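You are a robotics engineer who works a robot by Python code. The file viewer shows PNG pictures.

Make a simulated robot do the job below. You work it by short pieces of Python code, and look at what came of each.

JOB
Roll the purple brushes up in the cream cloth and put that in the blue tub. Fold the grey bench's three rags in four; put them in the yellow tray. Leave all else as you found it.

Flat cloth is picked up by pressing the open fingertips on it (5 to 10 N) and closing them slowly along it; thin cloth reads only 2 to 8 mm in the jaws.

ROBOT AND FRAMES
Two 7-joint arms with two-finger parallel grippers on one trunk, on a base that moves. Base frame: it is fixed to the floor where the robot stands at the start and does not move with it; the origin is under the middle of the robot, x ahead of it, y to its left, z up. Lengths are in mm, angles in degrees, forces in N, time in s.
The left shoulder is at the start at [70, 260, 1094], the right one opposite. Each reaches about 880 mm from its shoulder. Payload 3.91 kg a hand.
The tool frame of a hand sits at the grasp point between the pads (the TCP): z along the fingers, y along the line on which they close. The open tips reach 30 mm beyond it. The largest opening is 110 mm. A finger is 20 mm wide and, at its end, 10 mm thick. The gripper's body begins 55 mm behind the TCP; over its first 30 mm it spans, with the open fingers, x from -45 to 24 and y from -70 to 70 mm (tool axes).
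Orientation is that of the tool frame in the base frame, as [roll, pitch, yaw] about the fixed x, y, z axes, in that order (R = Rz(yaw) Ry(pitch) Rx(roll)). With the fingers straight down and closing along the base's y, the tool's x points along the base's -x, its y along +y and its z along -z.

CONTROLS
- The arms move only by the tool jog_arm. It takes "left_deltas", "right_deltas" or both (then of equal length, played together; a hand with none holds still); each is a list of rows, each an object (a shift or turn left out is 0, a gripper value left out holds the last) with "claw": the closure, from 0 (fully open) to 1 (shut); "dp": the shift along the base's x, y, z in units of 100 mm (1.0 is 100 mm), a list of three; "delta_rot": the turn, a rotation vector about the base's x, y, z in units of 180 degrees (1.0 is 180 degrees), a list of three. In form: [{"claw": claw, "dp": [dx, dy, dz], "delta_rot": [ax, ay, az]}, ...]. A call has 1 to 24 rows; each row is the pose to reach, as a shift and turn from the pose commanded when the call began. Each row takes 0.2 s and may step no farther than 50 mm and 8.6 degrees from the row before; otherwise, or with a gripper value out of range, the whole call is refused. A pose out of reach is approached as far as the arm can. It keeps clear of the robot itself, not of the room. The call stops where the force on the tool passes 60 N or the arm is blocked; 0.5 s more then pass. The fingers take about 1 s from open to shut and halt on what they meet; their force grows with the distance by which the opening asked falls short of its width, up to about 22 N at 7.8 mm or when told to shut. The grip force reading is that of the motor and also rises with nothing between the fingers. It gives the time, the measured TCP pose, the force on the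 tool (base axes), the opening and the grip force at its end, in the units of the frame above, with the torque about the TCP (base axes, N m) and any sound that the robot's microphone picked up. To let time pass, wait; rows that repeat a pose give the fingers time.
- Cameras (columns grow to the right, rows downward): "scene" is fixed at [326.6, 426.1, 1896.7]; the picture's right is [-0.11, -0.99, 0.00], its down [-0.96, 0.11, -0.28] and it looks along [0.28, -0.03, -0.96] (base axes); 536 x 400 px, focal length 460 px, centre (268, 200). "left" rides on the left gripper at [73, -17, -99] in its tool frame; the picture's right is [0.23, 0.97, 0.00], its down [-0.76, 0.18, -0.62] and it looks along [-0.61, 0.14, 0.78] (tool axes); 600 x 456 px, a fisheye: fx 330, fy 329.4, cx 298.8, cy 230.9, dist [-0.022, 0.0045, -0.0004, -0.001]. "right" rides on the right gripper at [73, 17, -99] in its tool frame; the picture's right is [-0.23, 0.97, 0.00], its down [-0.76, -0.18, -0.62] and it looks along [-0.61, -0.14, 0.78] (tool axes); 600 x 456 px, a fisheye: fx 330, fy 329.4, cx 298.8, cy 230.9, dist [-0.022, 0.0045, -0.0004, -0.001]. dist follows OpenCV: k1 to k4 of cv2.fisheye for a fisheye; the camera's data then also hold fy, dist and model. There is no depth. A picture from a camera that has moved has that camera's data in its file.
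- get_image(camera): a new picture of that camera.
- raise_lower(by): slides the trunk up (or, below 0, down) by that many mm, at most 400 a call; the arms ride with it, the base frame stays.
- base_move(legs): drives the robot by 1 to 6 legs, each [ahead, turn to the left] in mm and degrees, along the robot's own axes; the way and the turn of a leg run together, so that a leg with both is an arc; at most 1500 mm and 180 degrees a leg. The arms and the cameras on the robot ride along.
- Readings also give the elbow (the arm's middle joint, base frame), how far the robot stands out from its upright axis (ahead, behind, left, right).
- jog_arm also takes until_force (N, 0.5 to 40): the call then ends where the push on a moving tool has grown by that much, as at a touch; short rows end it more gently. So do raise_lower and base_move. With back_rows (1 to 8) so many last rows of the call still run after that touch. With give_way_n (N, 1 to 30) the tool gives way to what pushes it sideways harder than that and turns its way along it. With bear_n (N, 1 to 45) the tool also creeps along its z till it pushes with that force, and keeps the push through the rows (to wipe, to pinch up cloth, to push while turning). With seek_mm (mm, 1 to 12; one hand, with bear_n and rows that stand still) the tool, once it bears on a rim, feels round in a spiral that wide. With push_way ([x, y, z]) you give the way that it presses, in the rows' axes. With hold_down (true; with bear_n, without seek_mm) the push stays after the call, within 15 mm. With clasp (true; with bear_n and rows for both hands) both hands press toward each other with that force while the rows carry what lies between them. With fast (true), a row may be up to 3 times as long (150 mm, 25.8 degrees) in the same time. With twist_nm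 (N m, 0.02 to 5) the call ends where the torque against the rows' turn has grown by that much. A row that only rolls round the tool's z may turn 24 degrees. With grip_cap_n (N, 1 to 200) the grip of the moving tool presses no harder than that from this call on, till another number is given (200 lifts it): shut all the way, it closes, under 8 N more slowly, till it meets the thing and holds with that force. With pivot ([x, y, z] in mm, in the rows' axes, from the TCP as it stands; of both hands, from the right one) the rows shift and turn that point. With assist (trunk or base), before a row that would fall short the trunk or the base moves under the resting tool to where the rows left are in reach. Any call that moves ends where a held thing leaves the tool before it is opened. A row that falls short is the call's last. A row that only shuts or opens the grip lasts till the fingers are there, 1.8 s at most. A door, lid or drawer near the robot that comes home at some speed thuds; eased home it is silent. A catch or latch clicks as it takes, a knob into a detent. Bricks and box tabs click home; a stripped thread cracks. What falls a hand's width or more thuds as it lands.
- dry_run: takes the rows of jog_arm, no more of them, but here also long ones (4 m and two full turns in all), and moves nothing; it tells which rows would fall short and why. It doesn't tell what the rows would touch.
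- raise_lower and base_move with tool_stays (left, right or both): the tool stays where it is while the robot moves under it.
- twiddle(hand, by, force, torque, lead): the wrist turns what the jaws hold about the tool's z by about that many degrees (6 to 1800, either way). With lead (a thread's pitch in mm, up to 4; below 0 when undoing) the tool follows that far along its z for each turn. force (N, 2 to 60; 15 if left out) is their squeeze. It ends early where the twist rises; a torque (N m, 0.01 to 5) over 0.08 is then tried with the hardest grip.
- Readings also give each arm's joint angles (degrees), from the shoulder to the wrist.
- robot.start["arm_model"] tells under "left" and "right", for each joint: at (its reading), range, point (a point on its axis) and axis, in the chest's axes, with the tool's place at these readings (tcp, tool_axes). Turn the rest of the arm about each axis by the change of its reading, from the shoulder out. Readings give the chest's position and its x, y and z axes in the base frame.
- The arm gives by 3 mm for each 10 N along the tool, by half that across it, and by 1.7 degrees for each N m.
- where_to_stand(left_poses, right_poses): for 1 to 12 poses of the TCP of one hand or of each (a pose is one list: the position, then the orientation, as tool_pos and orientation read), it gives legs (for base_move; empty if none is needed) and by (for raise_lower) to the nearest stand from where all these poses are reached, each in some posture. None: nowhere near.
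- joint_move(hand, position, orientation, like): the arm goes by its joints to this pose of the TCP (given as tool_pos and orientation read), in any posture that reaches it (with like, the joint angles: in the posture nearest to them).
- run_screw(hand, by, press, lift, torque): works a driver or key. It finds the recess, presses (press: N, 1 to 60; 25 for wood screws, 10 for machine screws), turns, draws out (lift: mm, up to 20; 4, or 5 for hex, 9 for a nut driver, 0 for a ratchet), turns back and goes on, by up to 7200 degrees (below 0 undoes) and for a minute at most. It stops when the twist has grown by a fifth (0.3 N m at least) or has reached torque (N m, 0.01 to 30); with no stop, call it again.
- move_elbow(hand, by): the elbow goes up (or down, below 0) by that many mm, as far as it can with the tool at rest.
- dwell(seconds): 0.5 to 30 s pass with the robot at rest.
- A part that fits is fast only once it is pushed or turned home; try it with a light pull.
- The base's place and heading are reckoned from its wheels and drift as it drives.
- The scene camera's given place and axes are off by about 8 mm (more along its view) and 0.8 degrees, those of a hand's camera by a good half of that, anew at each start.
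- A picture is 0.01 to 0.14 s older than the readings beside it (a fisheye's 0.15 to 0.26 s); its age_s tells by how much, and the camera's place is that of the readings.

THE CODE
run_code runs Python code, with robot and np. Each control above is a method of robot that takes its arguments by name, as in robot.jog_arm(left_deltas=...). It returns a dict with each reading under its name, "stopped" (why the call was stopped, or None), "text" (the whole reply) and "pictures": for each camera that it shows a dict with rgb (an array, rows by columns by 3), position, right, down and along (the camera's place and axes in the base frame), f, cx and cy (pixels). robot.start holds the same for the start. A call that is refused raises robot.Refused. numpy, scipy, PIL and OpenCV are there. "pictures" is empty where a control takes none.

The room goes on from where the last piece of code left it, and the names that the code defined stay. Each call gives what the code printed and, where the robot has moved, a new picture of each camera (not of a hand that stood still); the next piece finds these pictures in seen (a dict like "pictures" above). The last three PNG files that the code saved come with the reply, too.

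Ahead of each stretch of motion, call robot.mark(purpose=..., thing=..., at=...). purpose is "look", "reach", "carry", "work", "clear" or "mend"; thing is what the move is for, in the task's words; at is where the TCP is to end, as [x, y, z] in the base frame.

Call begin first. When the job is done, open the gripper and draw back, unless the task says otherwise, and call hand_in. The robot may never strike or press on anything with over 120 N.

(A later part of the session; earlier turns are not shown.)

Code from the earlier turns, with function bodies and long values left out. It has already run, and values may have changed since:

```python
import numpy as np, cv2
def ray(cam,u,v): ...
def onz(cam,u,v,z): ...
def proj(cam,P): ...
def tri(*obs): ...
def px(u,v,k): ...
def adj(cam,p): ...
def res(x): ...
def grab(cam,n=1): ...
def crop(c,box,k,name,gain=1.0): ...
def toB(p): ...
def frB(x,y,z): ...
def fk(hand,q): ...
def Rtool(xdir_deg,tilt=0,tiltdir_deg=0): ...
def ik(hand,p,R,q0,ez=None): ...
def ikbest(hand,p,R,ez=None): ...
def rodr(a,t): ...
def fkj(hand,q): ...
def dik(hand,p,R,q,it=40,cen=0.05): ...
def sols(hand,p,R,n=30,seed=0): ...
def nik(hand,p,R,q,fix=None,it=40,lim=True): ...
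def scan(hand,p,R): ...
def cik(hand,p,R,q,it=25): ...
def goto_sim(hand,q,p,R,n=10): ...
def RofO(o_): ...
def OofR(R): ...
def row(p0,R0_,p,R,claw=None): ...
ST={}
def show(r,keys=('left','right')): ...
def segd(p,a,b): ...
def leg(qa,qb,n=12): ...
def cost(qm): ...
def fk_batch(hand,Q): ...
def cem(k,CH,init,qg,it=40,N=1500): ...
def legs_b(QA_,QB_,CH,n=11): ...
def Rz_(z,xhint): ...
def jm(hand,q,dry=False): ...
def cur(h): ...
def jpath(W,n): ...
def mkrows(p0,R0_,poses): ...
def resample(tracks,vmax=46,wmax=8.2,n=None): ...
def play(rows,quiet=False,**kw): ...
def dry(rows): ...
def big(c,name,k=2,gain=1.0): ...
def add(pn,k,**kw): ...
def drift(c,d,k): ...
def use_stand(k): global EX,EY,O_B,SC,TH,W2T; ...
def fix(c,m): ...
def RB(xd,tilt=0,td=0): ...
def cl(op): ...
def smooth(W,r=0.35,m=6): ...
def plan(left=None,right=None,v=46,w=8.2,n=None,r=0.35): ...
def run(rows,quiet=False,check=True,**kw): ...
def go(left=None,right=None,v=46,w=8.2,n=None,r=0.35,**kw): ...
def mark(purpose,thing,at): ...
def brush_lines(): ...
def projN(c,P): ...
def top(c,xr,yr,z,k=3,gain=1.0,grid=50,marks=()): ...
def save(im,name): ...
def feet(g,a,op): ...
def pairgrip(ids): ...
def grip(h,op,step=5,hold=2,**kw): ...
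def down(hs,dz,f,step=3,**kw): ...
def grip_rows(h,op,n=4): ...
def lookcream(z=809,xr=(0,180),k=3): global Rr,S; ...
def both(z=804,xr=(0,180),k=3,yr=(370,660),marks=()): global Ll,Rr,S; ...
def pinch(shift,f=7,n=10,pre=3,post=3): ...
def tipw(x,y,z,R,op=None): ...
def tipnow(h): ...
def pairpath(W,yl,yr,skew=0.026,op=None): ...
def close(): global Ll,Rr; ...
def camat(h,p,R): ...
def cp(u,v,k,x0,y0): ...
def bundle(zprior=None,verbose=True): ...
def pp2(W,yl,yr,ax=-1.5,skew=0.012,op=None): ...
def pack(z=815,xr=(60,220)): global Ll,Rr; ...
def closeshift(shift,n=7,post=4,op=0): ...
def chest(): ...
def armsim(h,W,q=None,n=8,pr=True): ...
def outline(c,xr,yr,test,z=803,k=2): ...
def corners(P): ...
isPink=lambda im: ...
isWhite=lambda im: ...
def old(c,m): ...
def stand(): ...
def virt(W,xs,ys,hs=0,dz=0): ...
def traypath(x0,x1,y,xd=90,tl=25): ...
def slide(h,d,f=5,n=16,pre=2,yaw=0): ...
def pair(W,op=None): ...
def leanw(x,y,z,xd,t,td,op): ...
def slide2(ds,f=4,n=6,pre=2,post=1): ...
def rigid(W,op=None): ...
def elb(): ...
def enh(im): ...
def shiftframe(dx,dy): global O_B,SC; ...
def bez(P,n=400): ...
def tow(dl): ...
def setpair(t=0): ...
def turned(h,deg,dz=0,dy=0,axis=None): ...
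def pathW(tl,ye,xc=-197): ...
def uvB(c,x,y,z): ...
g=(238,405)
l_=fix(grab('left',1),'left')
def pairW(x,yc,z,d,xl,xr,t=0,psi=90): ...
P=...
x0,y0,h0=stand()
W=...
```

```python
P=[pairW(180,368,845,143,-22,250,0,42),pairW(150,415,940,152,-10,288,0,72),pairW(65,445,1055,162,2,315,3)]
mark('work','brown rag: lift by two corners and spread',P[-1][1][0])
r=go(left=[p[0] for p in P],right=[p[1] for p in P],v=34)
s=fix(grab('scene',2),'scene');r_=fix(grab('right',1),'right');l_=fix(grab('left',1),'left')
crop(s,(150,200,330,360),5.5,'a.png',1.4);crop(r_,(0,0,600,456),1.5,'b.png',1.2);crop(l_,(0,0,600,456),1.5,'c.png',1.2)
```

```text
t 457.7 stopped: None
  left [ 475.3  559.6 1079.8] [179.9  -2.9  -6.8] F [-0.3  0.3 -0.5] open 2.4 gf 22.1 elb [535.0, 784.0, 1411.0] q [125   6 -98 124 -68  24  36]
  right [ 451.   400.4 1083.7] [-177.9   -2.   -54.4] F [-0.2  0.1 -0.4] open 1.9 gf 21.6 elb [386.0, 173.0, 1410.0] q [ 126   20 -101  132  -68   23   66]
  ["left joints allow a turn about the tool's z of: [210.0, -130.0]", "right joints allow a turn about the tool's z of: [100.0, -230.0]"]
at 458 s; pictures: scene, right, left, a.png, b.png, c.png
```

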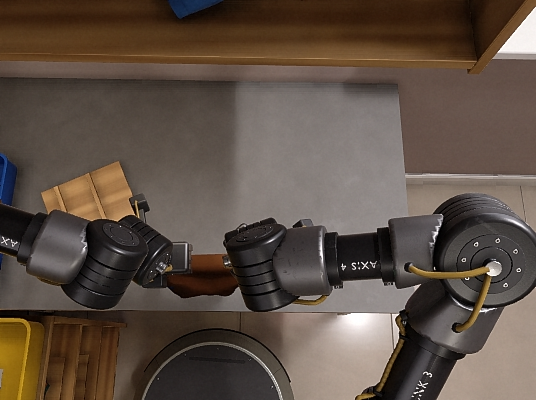

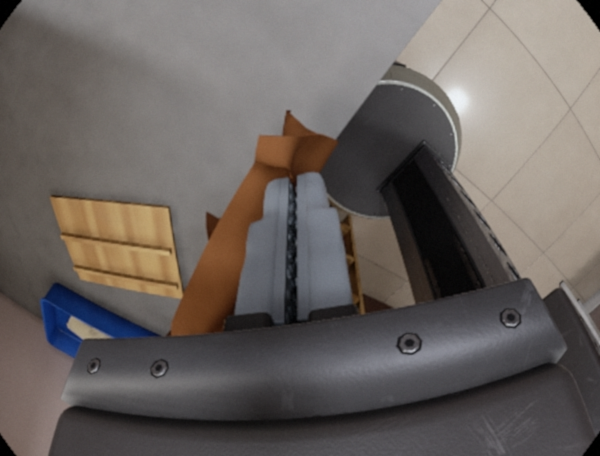

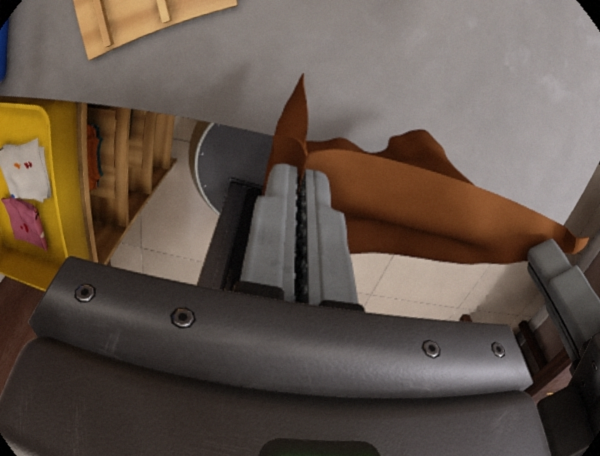

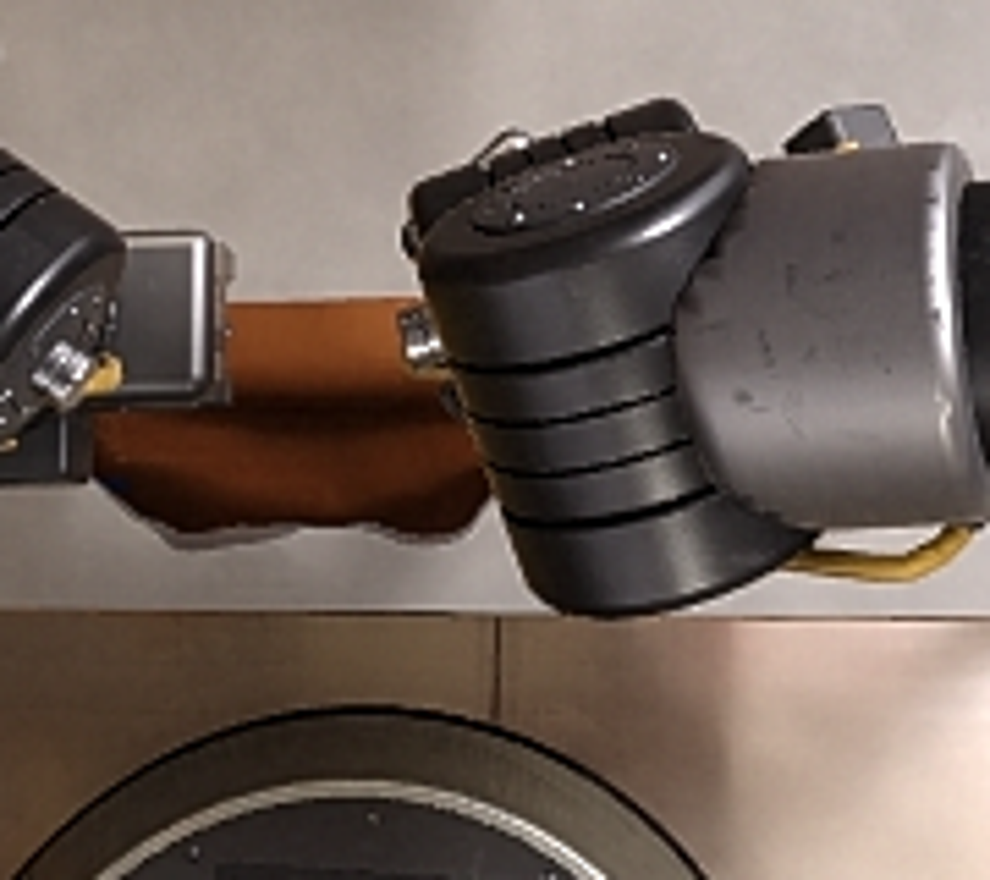

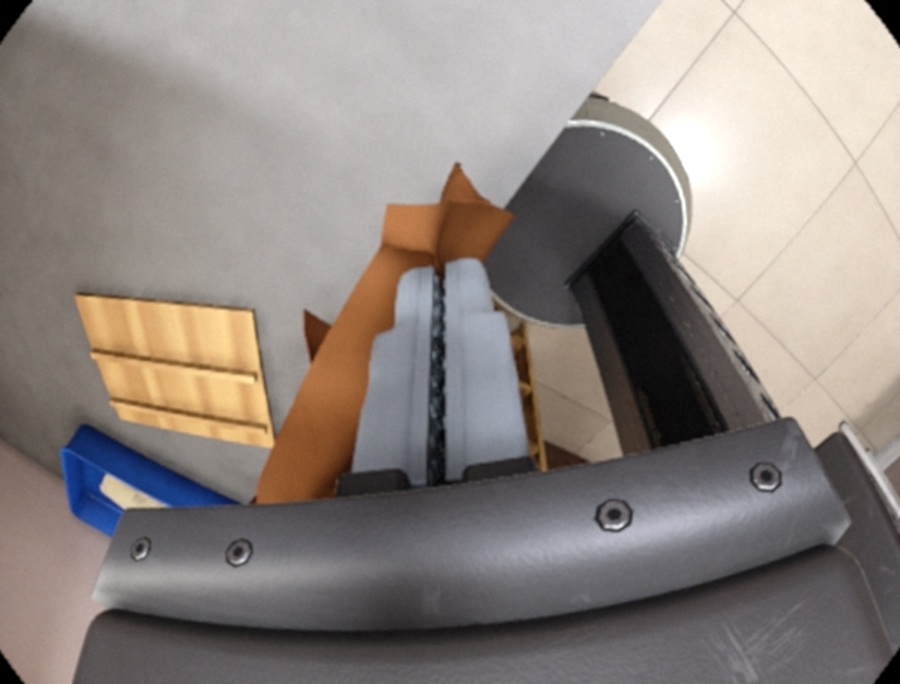

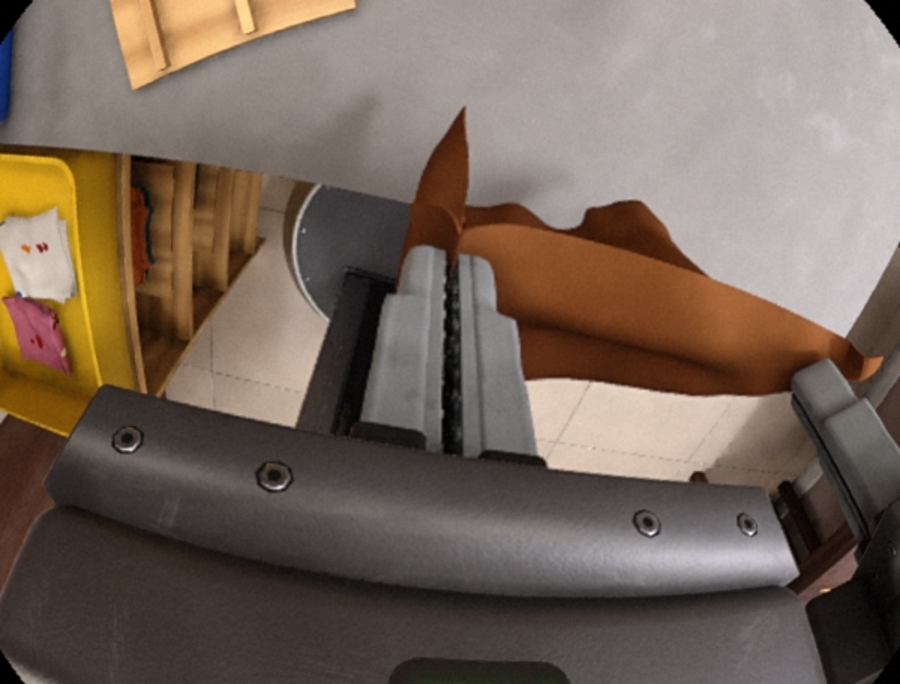

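```python
r_=fix(grab('right',3),'right');l_=fix(grab('left',3),'left')
for z in (810,830,850):
    print(z,'R',[toB(onz(r_,*px(*p,1.5),z)).round() for p in[(305,312),(457,165),(513,213)]],'L',[toB(onz(l_,*px(*p,1.5),z)).round() for p in[(470,208),(520,205),(570,228),(590,210),(640,202),(705,272)]])
crop(l_,(250,50,600,290),2.9,'c.png',1.5);crop(r_,(150,90,380,350),3.6,'b.png',1.3)
print(toB(l_['position']),toB(r_['position']))
```

```text
810 R [array([ 97., 581., 810.]), array([ 50., 390., 810.]), array([ -9., 400., 810.])] L [array([  9., 491., 810.]), array([ 23., 453., 810.]), array([ 16., 407., 810.]), array([ 36., 396., 810.]), array([ 58., 357., 810.]), array([ 19., 263., 810.])]
830 R [array([ 97., 566., 830.]), array([ 53., 385., 830.]), array([ -3., 394., 830.])] L [array([ 15., 494., 830.]), array([ 28., 458., 830.]), array([ 22., 414., 830.]), array([ 41., 404., 830.]), array([ 62., 367., 830.]), array([ 25., 279., 830.])]
850 R [array([ 97., 551., 850.]), array([ 55., 380., 850.]), array([  3., 389., 850.])] L [array([ 22., 496., 850.]), array([ 34., 463., 850.]), array([ 28., 421., 850.]), array([ 46., 412., 850.]), array([ 65., 377., 850.]), array([ 31., 294., 850.])]
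[ 129.6  544.7 1184.4] [  98.8  296.9 1181.5]
at 461 s; pictures: c.png, b.png
```

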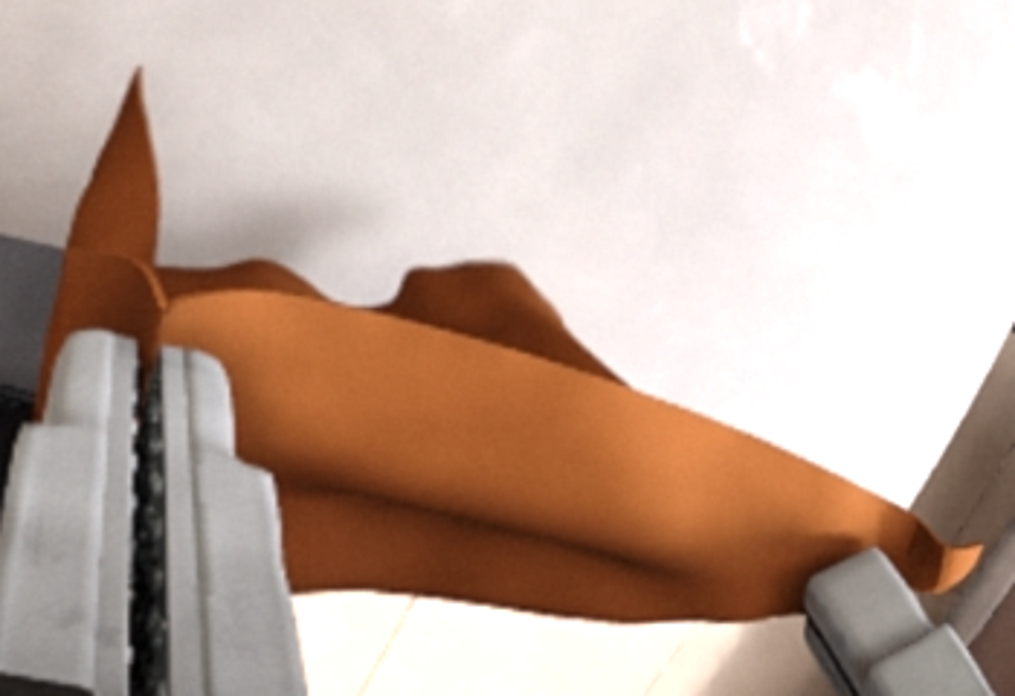

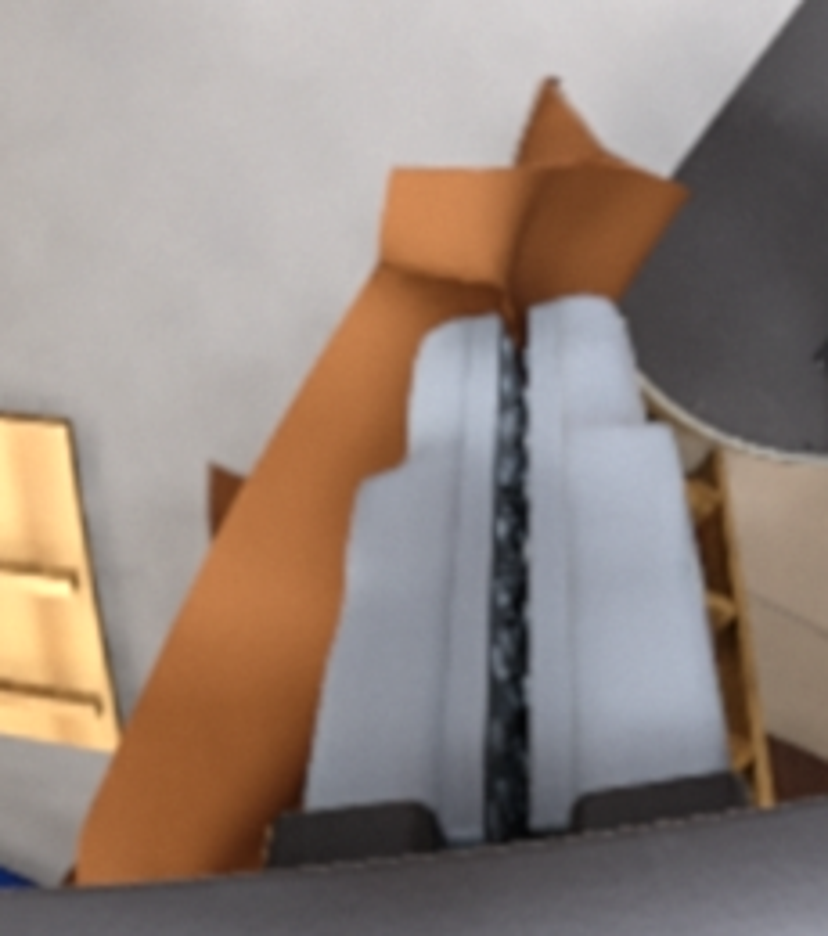

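```python
L=lambda u,v:(l_,*cp(u,v,2.9,250,50));R_=lambda u,v:(r_,*cp(u,v,3.6,150,90))
for nm,a,b in[('LB',L(139,66),R_(209,462)),('RB1',L(510,264),R_(549,77)),('RB2',L(408,270),R_(549,77)),('A',L(981,546),R_(392,169)),('k',L(915,515),R_(381,262))]:
    p,e=tri(a,b);print(nm,toB(p).round(),e)
print(tipnow('left'),tipnow('right'))
s=fix(grab('scene',3),'scene');save(top(s,(-30,170),(330,560),900,4,2.0),'a.png')
```

```text
LB [ 89. 533. 885.] [1.9, 1.9]
RB1 [ 59. 380. 859.] [1.1, 1.1]
RB2 [ 41. 396. 808.] [10.2, 10.2]
A [  93.  343. 1067.] [0.2, 0.2]
k [  88.  359. 1056.] [0.6, 0.6]
[  63.4  526.4 1051.8] [  64.4  365.4 1055.7]
at 462 s; pictures: a.png
```

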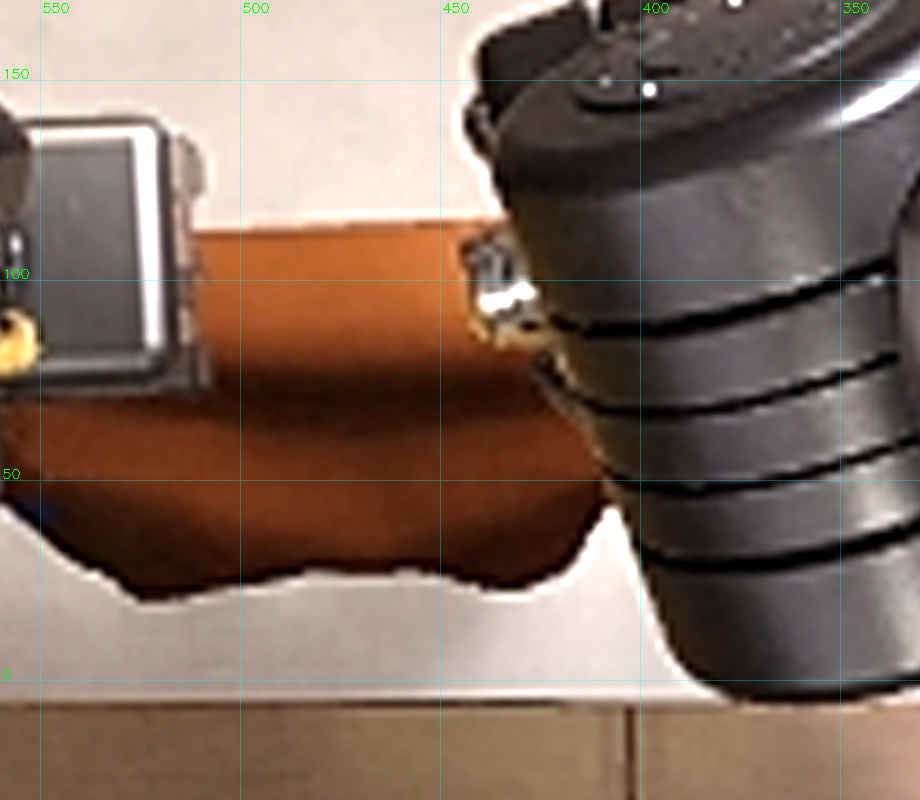

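```python
P=[pairW(50,445,1005,163,2,315,0),pairW(110,445,945,163,2,315,0),pairW(195,445,872,163,2,315,0),pairW(250,445,830,163,2,315,0),pairW(275,445,815,163,2,315,0)]
mark('work','brown rag: lay it out flat',P[-1][1][0])
r=go(left=[p[0] for p in P],right=[p[1] for p in P],v=30)
s=fix(grab('scene',2),'scene');r_=fix(grab('right',1),'right');l_=fix(grab('left',1),'left')
save(top(s,(0,340),(270,620),805,2.7,1.3),'a.png');crop(r_,(0,0,600,456),1.5,'b.png',1.2);crop(l_,(0,0,600,456),1.5,'c.png',1.2)
```

```text
t 465.9 stopped: None
  left [686.6 525.8 842.1] [-179.9   -0.3   -6.9] F [-0.7 -0.7 -0.4] open 2.4 gf 22.0 elb [585.0, 718.0, 1213.0] q [  95   -3 -125   68  -58   17  -10]
  right [661.3 365.1 842.3] [-179.8   -0.1  -54. ] F [ 0.1  0.9 -0.5] open 1.9 gf 21.8 elb [484.0, 242.0, 1214.0] q [  95    6 -124   72  -59   15   21]
  ["left joints allow a turn about the tool's z of: [170.0, -200.0]", "right joints allow a turn about the tool's z of: [160.0, -200.0]"]
at 466 s; pictures: scene, right, left, a.png, b.png, c.png
```

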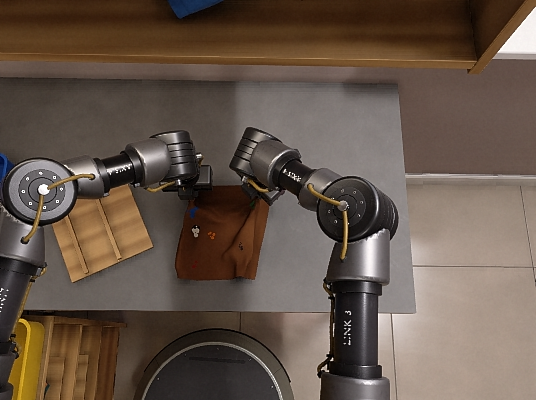

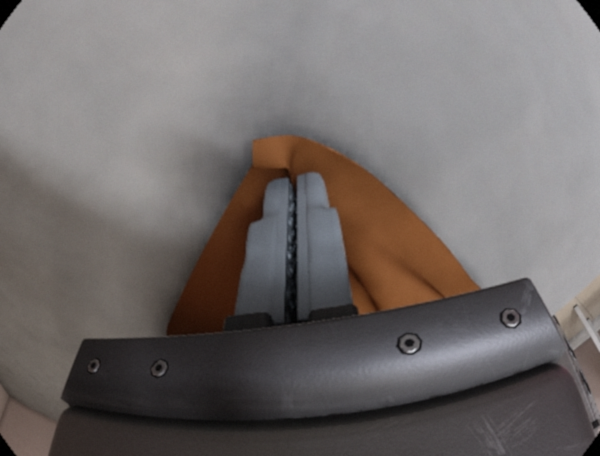

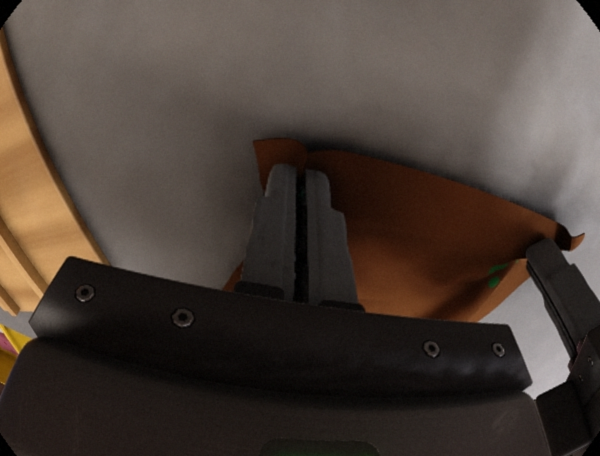

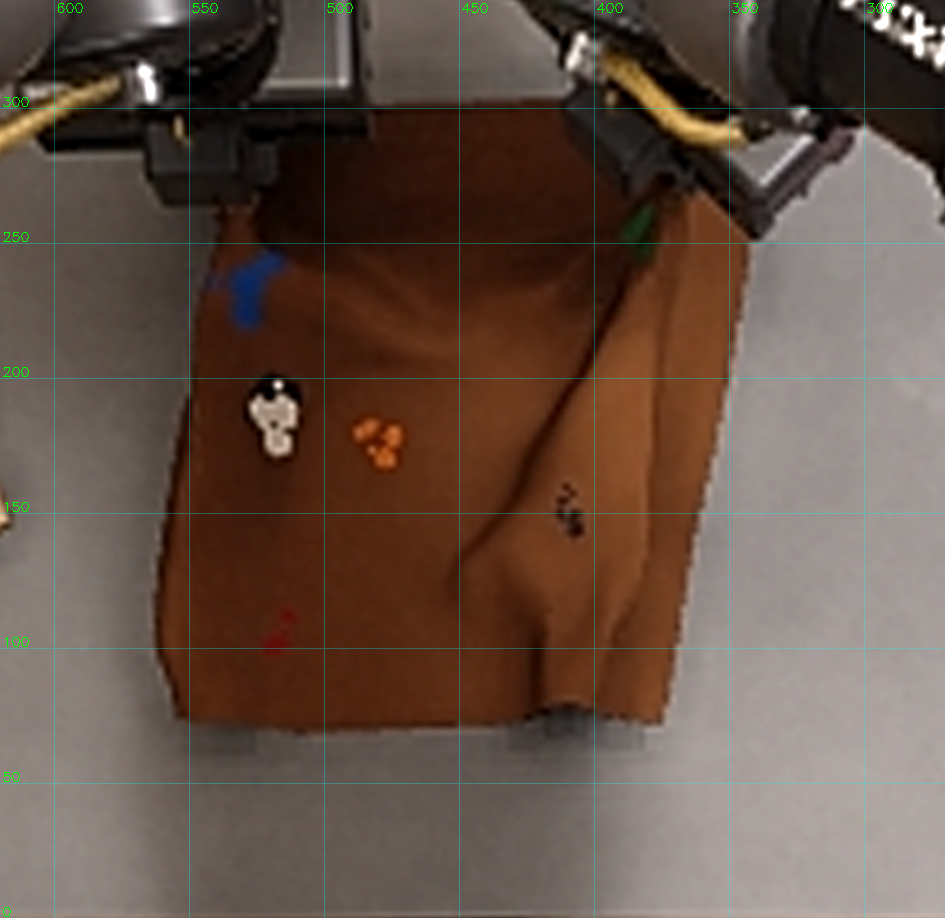

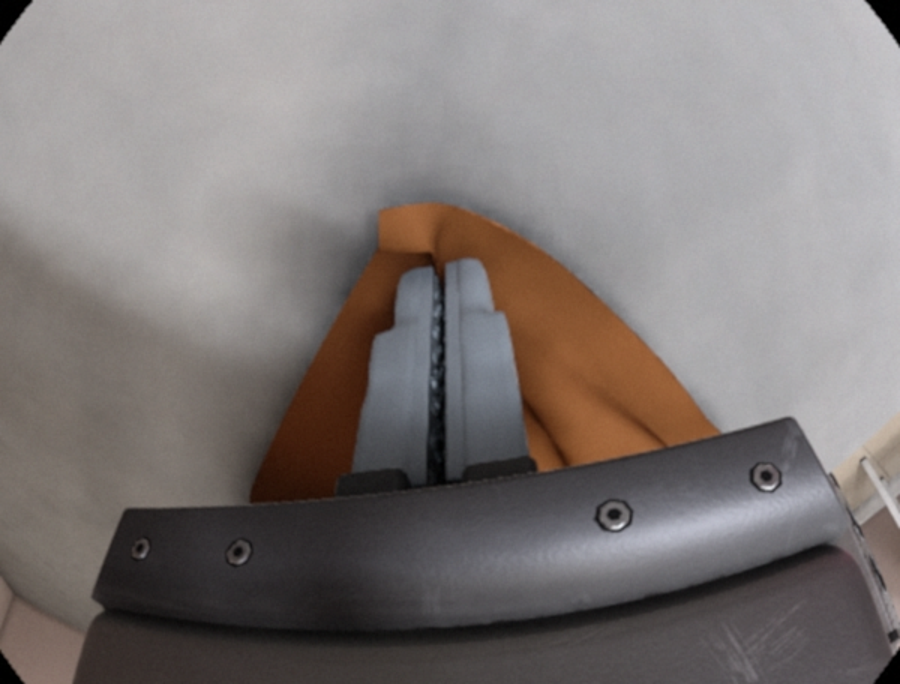

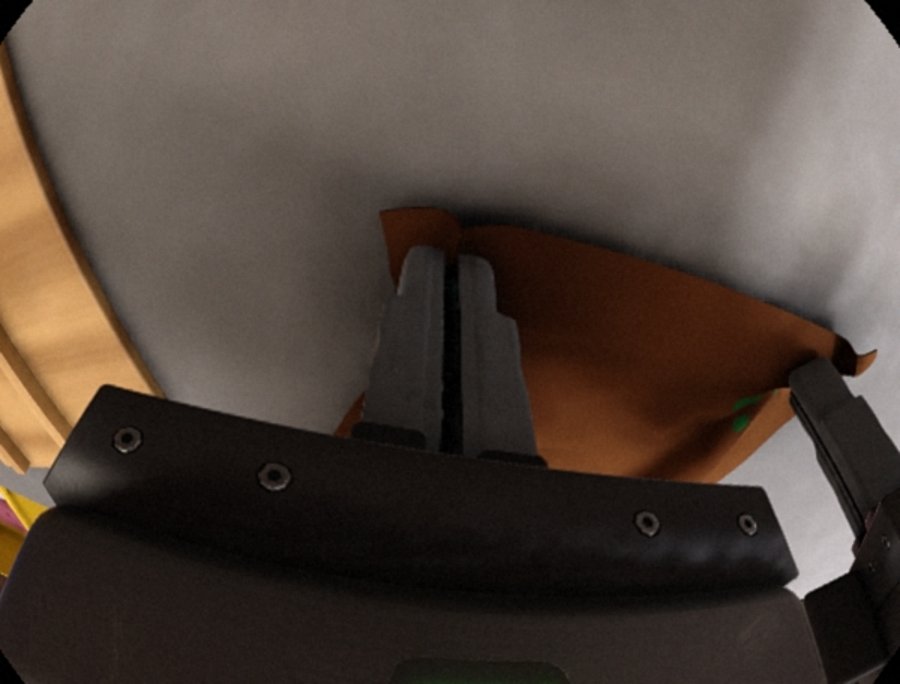

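```python
WL=[tipw(275,527,807,RB(2)),tipw(275,534,806,RB(2),24)]
WR=[tipw(275,364,807,RB(315)),tipw(275,361,806,RB(315),22)]
mark('clear','brown rag',WR[-1][0])
r=go(left=WL,right=WR,n=6,r=0.2)
WL=[tipw(273,535,835,RB(4),30),tipw(215,545,880,RB(55),32),tipw(186,545,880,RB(88),32)]
WR=[tipw(273,360,835,RB(313),30),tipw(215,360,880,RB(285),32),tipw(186,362,880,RB(270),32)]
rows=plan(left=WL,right=WR);print(dry(rows))
mark('reach','brown rag side edges',WR[-1][0])
r=run(rows)
s=fix(grab('scene',2),'scene');r_=fix(grab('right',2),'right');l_=fix(grab('left',2),'left')
save(top(s,(30,340),(290,610),805,2.7,1.3),'a.png');save(top(r_,(30,340),(290,610),804,3,1.3),'b.png');save(top(l_,(30,340),(290,610),804,3,1.4),'c.png')
```

```text
t 468.3 stopped: None
  left [686.6 532.9 834.4] [-179.9    0.2   -6.9] F [-0.1  0.2 -0.5] open 23.8 gf 0.1 elb [586.9, 723.0, 1208.0] q [  94   -2 -125   68  -58   17  -11]
  right [659.9 362.  833.7] [179.9   0.2 -54. ] F [-0.1  0.1 -0.3] open 22.3 gf 0.1 elb [484.0, 241.0, 1208.0] q [  94    6 -124   71  -59   15   20]
  ["left joints allow a turn about the tool's z of: [170.0, -200.0]", "right joints allow a turn about the tool's z of: [160.0, -200.0]"]
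every row is in reach
t 471.6 stopped: None
  left [600.5 559.  907.7] [179.9   0.   78.8] F [-0.1  0.4 -0.6] open 32.9 gf 0.1 elb [597.0, 782.0, 1254.0] q [ 100    7 -111   98  -69    7   91]
  right [571.1 377.9 908.4] [179.9  -0.2 -98.8] F [-0.1 -0.1 -0.4] open 30.2 gf 0.1 elb [461.0, 186.0, 1254.0] q [ 100   15 -112  101  -69    6   82]
  ["left joints allow a turn about the tool's z of: [270.0, -80.0]", "right joints allow a turn about the tool's z of: [90.0, -260.0]"]
at 472 s; pictures: scene, right, left, a.png, b.png, c.png
```

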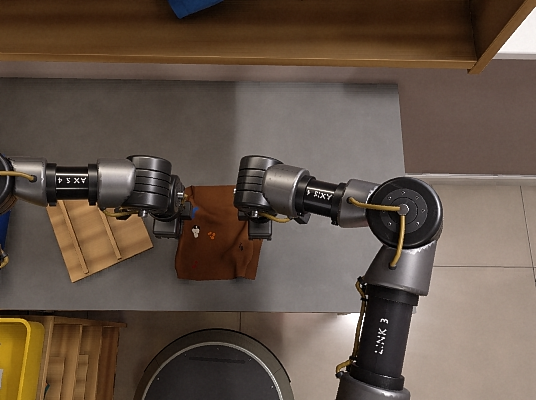

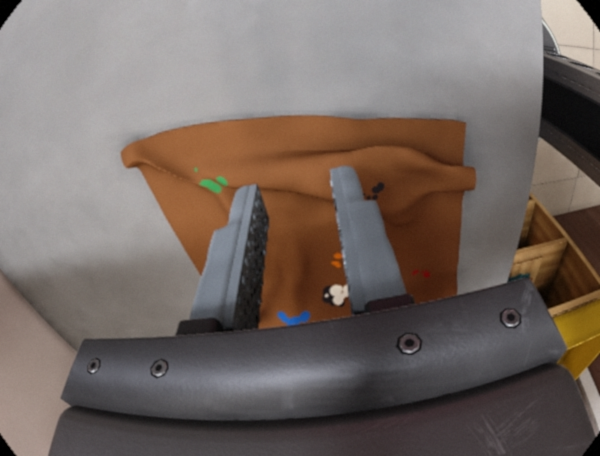

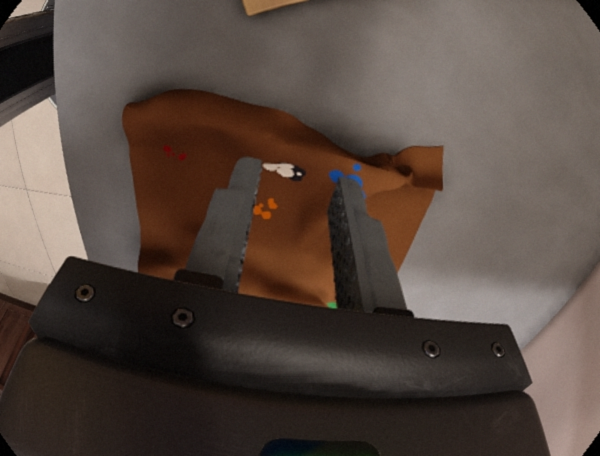

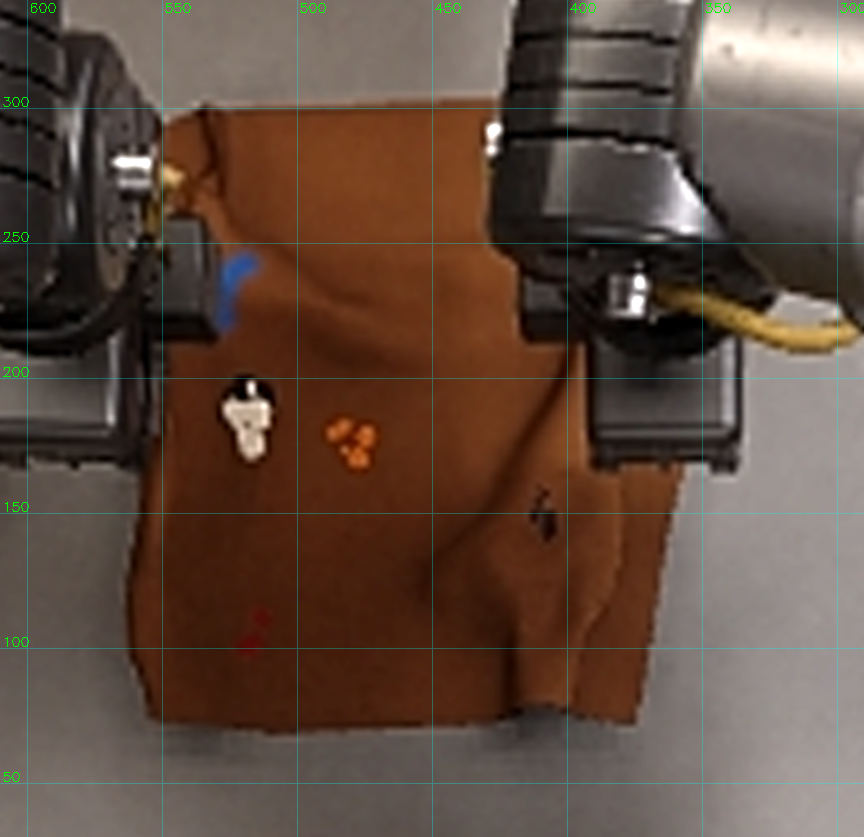

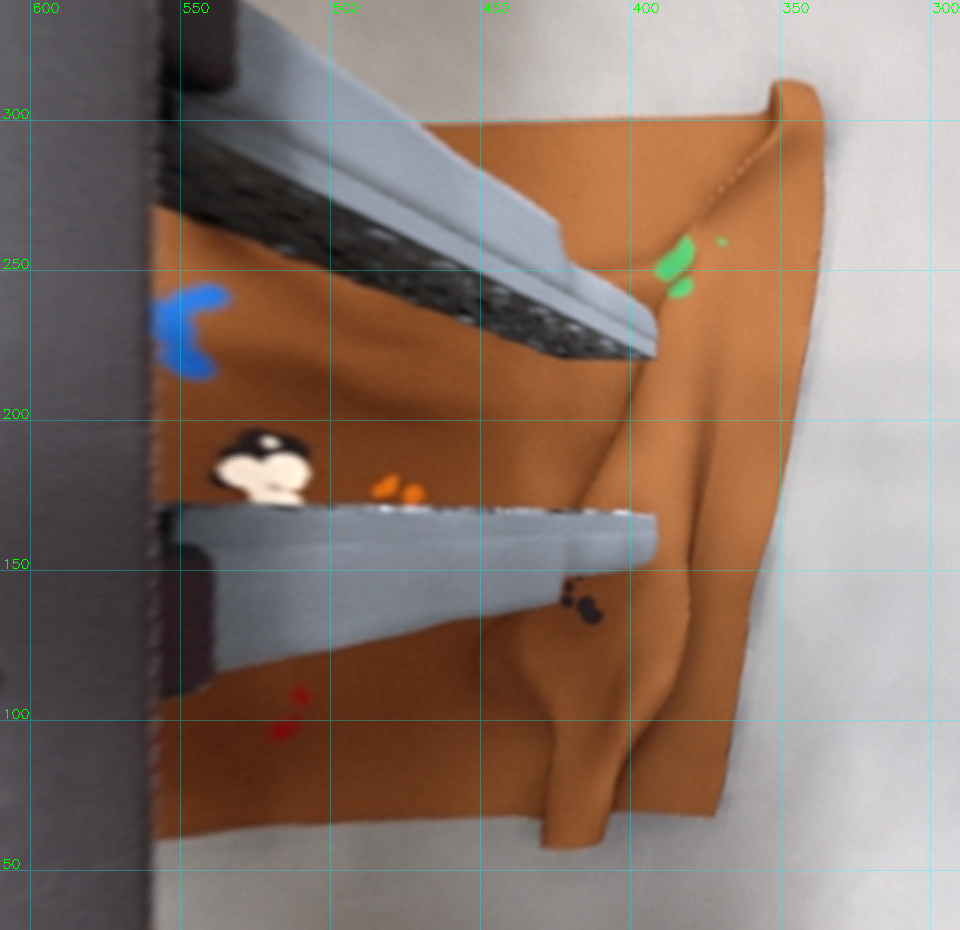

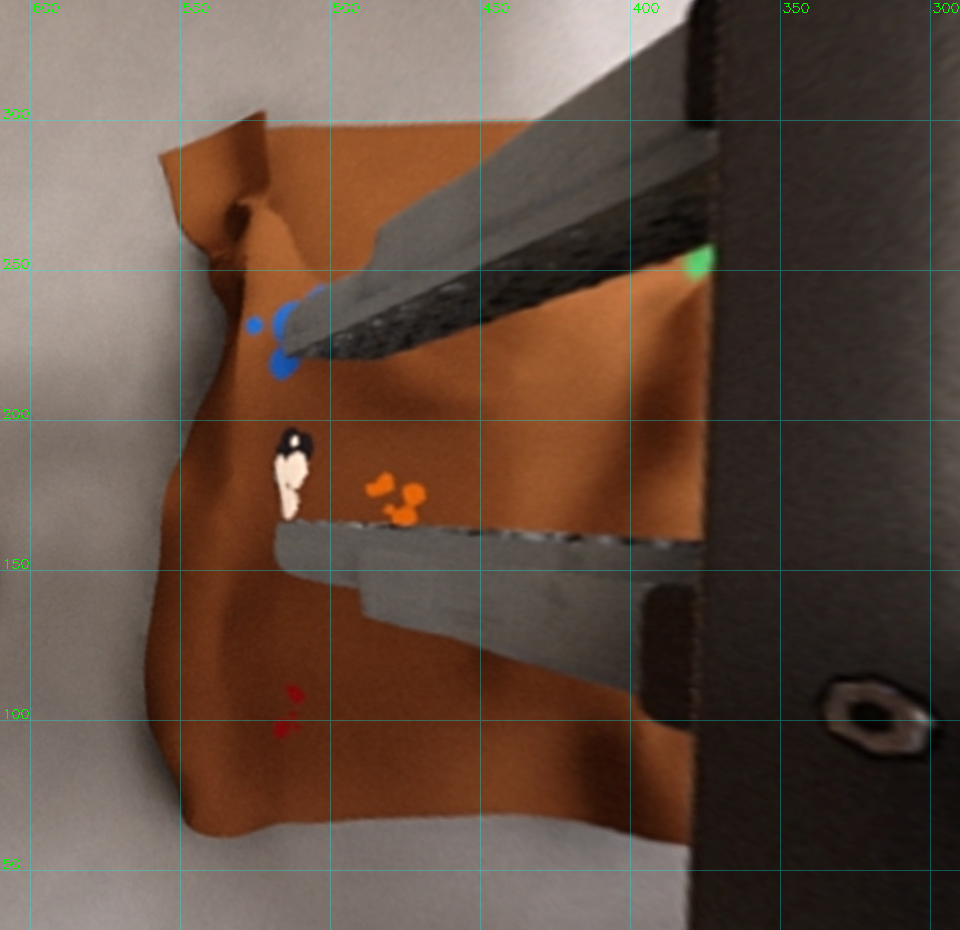

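```python
g=(196,369)
W=[tipw(195,368,835,RB(258),32),tipw(*g,806.5,RB(258),32)]
print(dry(plan(right=W)))
mark('reach','brown rag right edge',W[-1][0])
r=go(right=W,v=30)
r=pinch({'right':[0,0,0]},f=7,n=10)
if r['right_opening']>1.2:
    W=[tipw(195,355,812,RB(262)),tipw(191,290,811,RB(270))]
    mark('work','brown rag: pull it smooth',W[-1][0])
    r=go(right=W,v=16)
s=fix(grab('scene',2),'scene');r_=fix(grab('right',2),'right');l_=fix(grab('left',2),'left')
save(top(s,(30,340),(250,570),805,2.7,1.3),'a.png');save(top(r_,(30,340),(250,570),804,3,1.3),'b.png');save(top(l_,(30,340),(290,610),804,3,1.4),'c.png')
```

```text
every row is in reach
t 472.7 stopped: None
  right [580.4 383.2 837.9] [ 179.6    0.2 -111.1] F [-4.4 -0.5  7.5] open 31.2 gf 1.3 elb [470.1, 198.0, 1196.0] q [  92   13 -114   93  -67    1   88]
  ["right joints allow a turn about the tool's z of: [90.0, -270.0]"]
t 477.5 stopped: None
  right [581.8 383.8 831.8] [-180.     0.2 -111. ] F [-3.2  0.9  8.1] open 0.0 gf 17.1 elb [471.0, 199.0, 1191.1] q [  91   13 -114   92  -66    0   88]
  ["right joints allow a turn about the tool's z of: [90.0, -270.0]"]
at 478 s; pictures: scene, right, a.png, b.png, c.png
```

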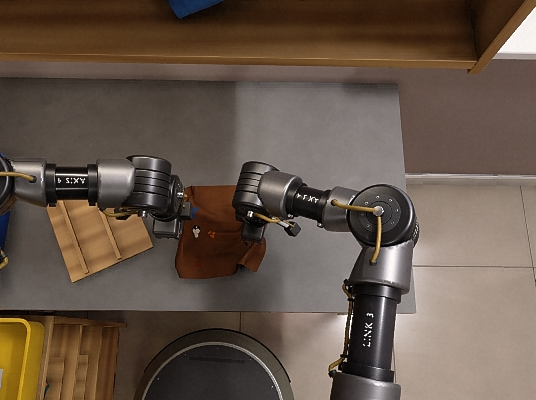

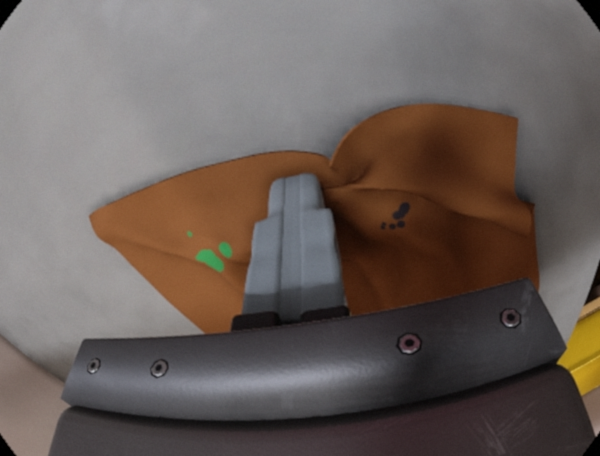

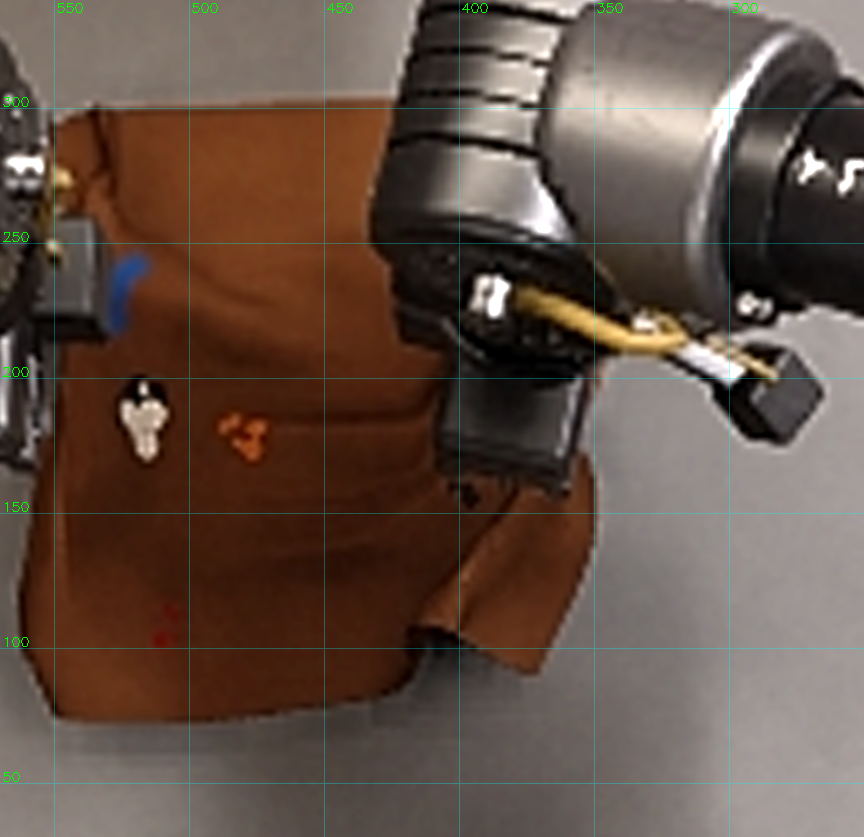

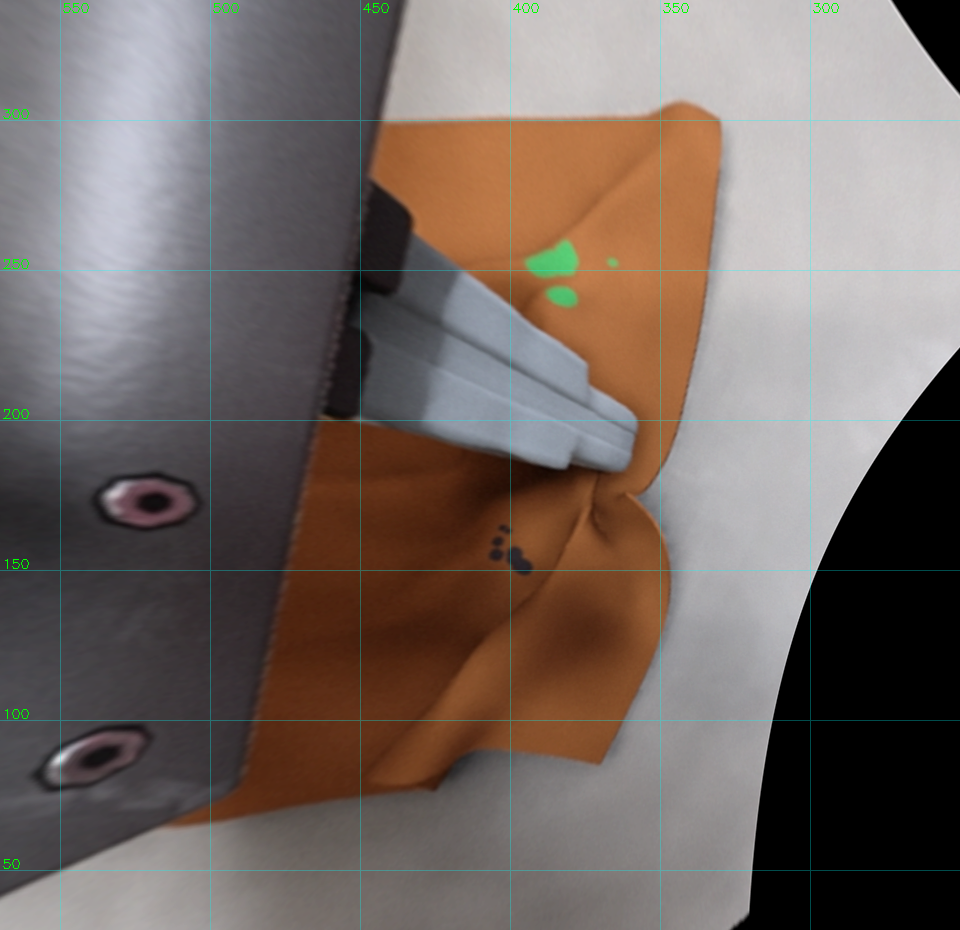

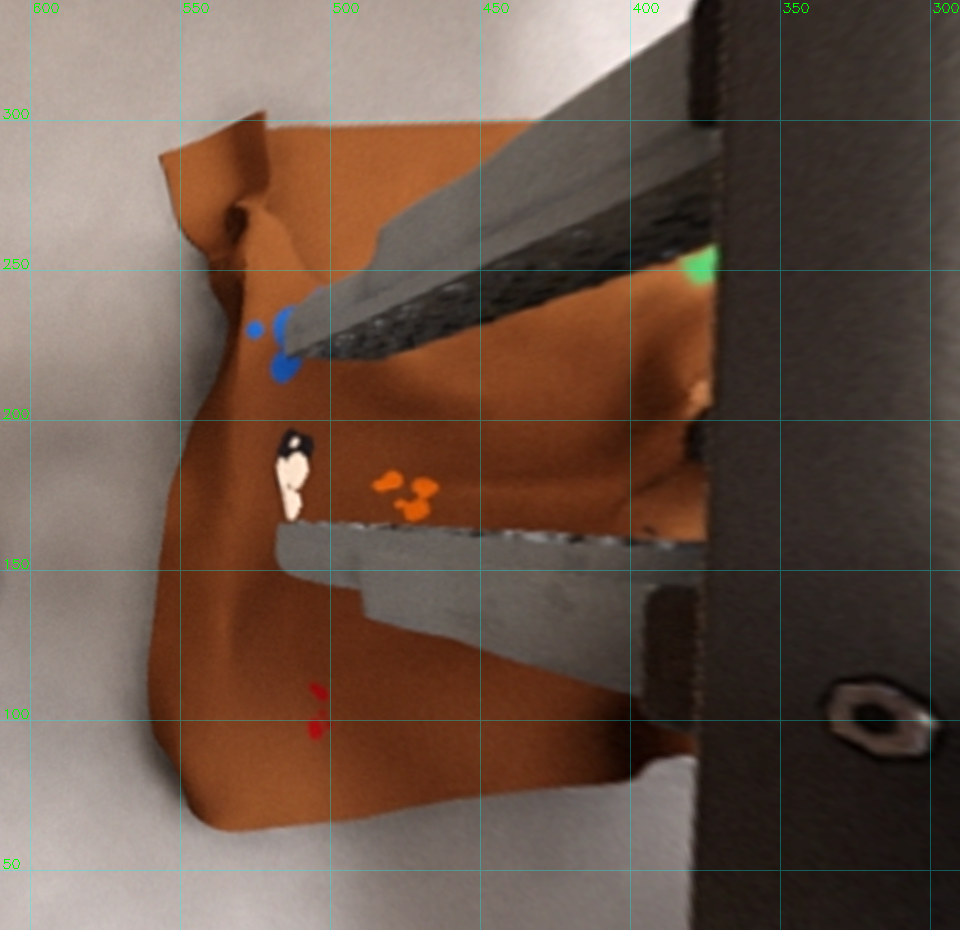

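```python
W=[tipw(197,369,822,RB(258),2),tipw(192,352,845,RB(260),60),tipw(190,348,845,RB(261),100)]
mark('mend','brown rag: smooth it',W[-1][0])
r=go(right=W,n=7)
s=fix(grab('scene',2),'scene');r_=fix(grab('right',2),'right')
save(top(s,(30,340),(290,610),805,2.7,1.3),'a.png');save(top(r_,(30,340),(290,510),804,3,1.3,marks=feet((190,357),261,100)),'b.png')
```

```text
t 479.3 stopped: None
  right [574.4 363.  870.4] [-179.7   -0.1 -108.1] F [-0.2 -0.1 -0.4] open 100.3 gf 0.1 elb [460.0, 175.0, 1220.0] q [  95   17 -112   98  -69    2   87]
  ["right joints allow a turn about the tool's z of: [90.0, -270.0]"]
at 479 s; pictures: scene, right, a.png, b.png
```

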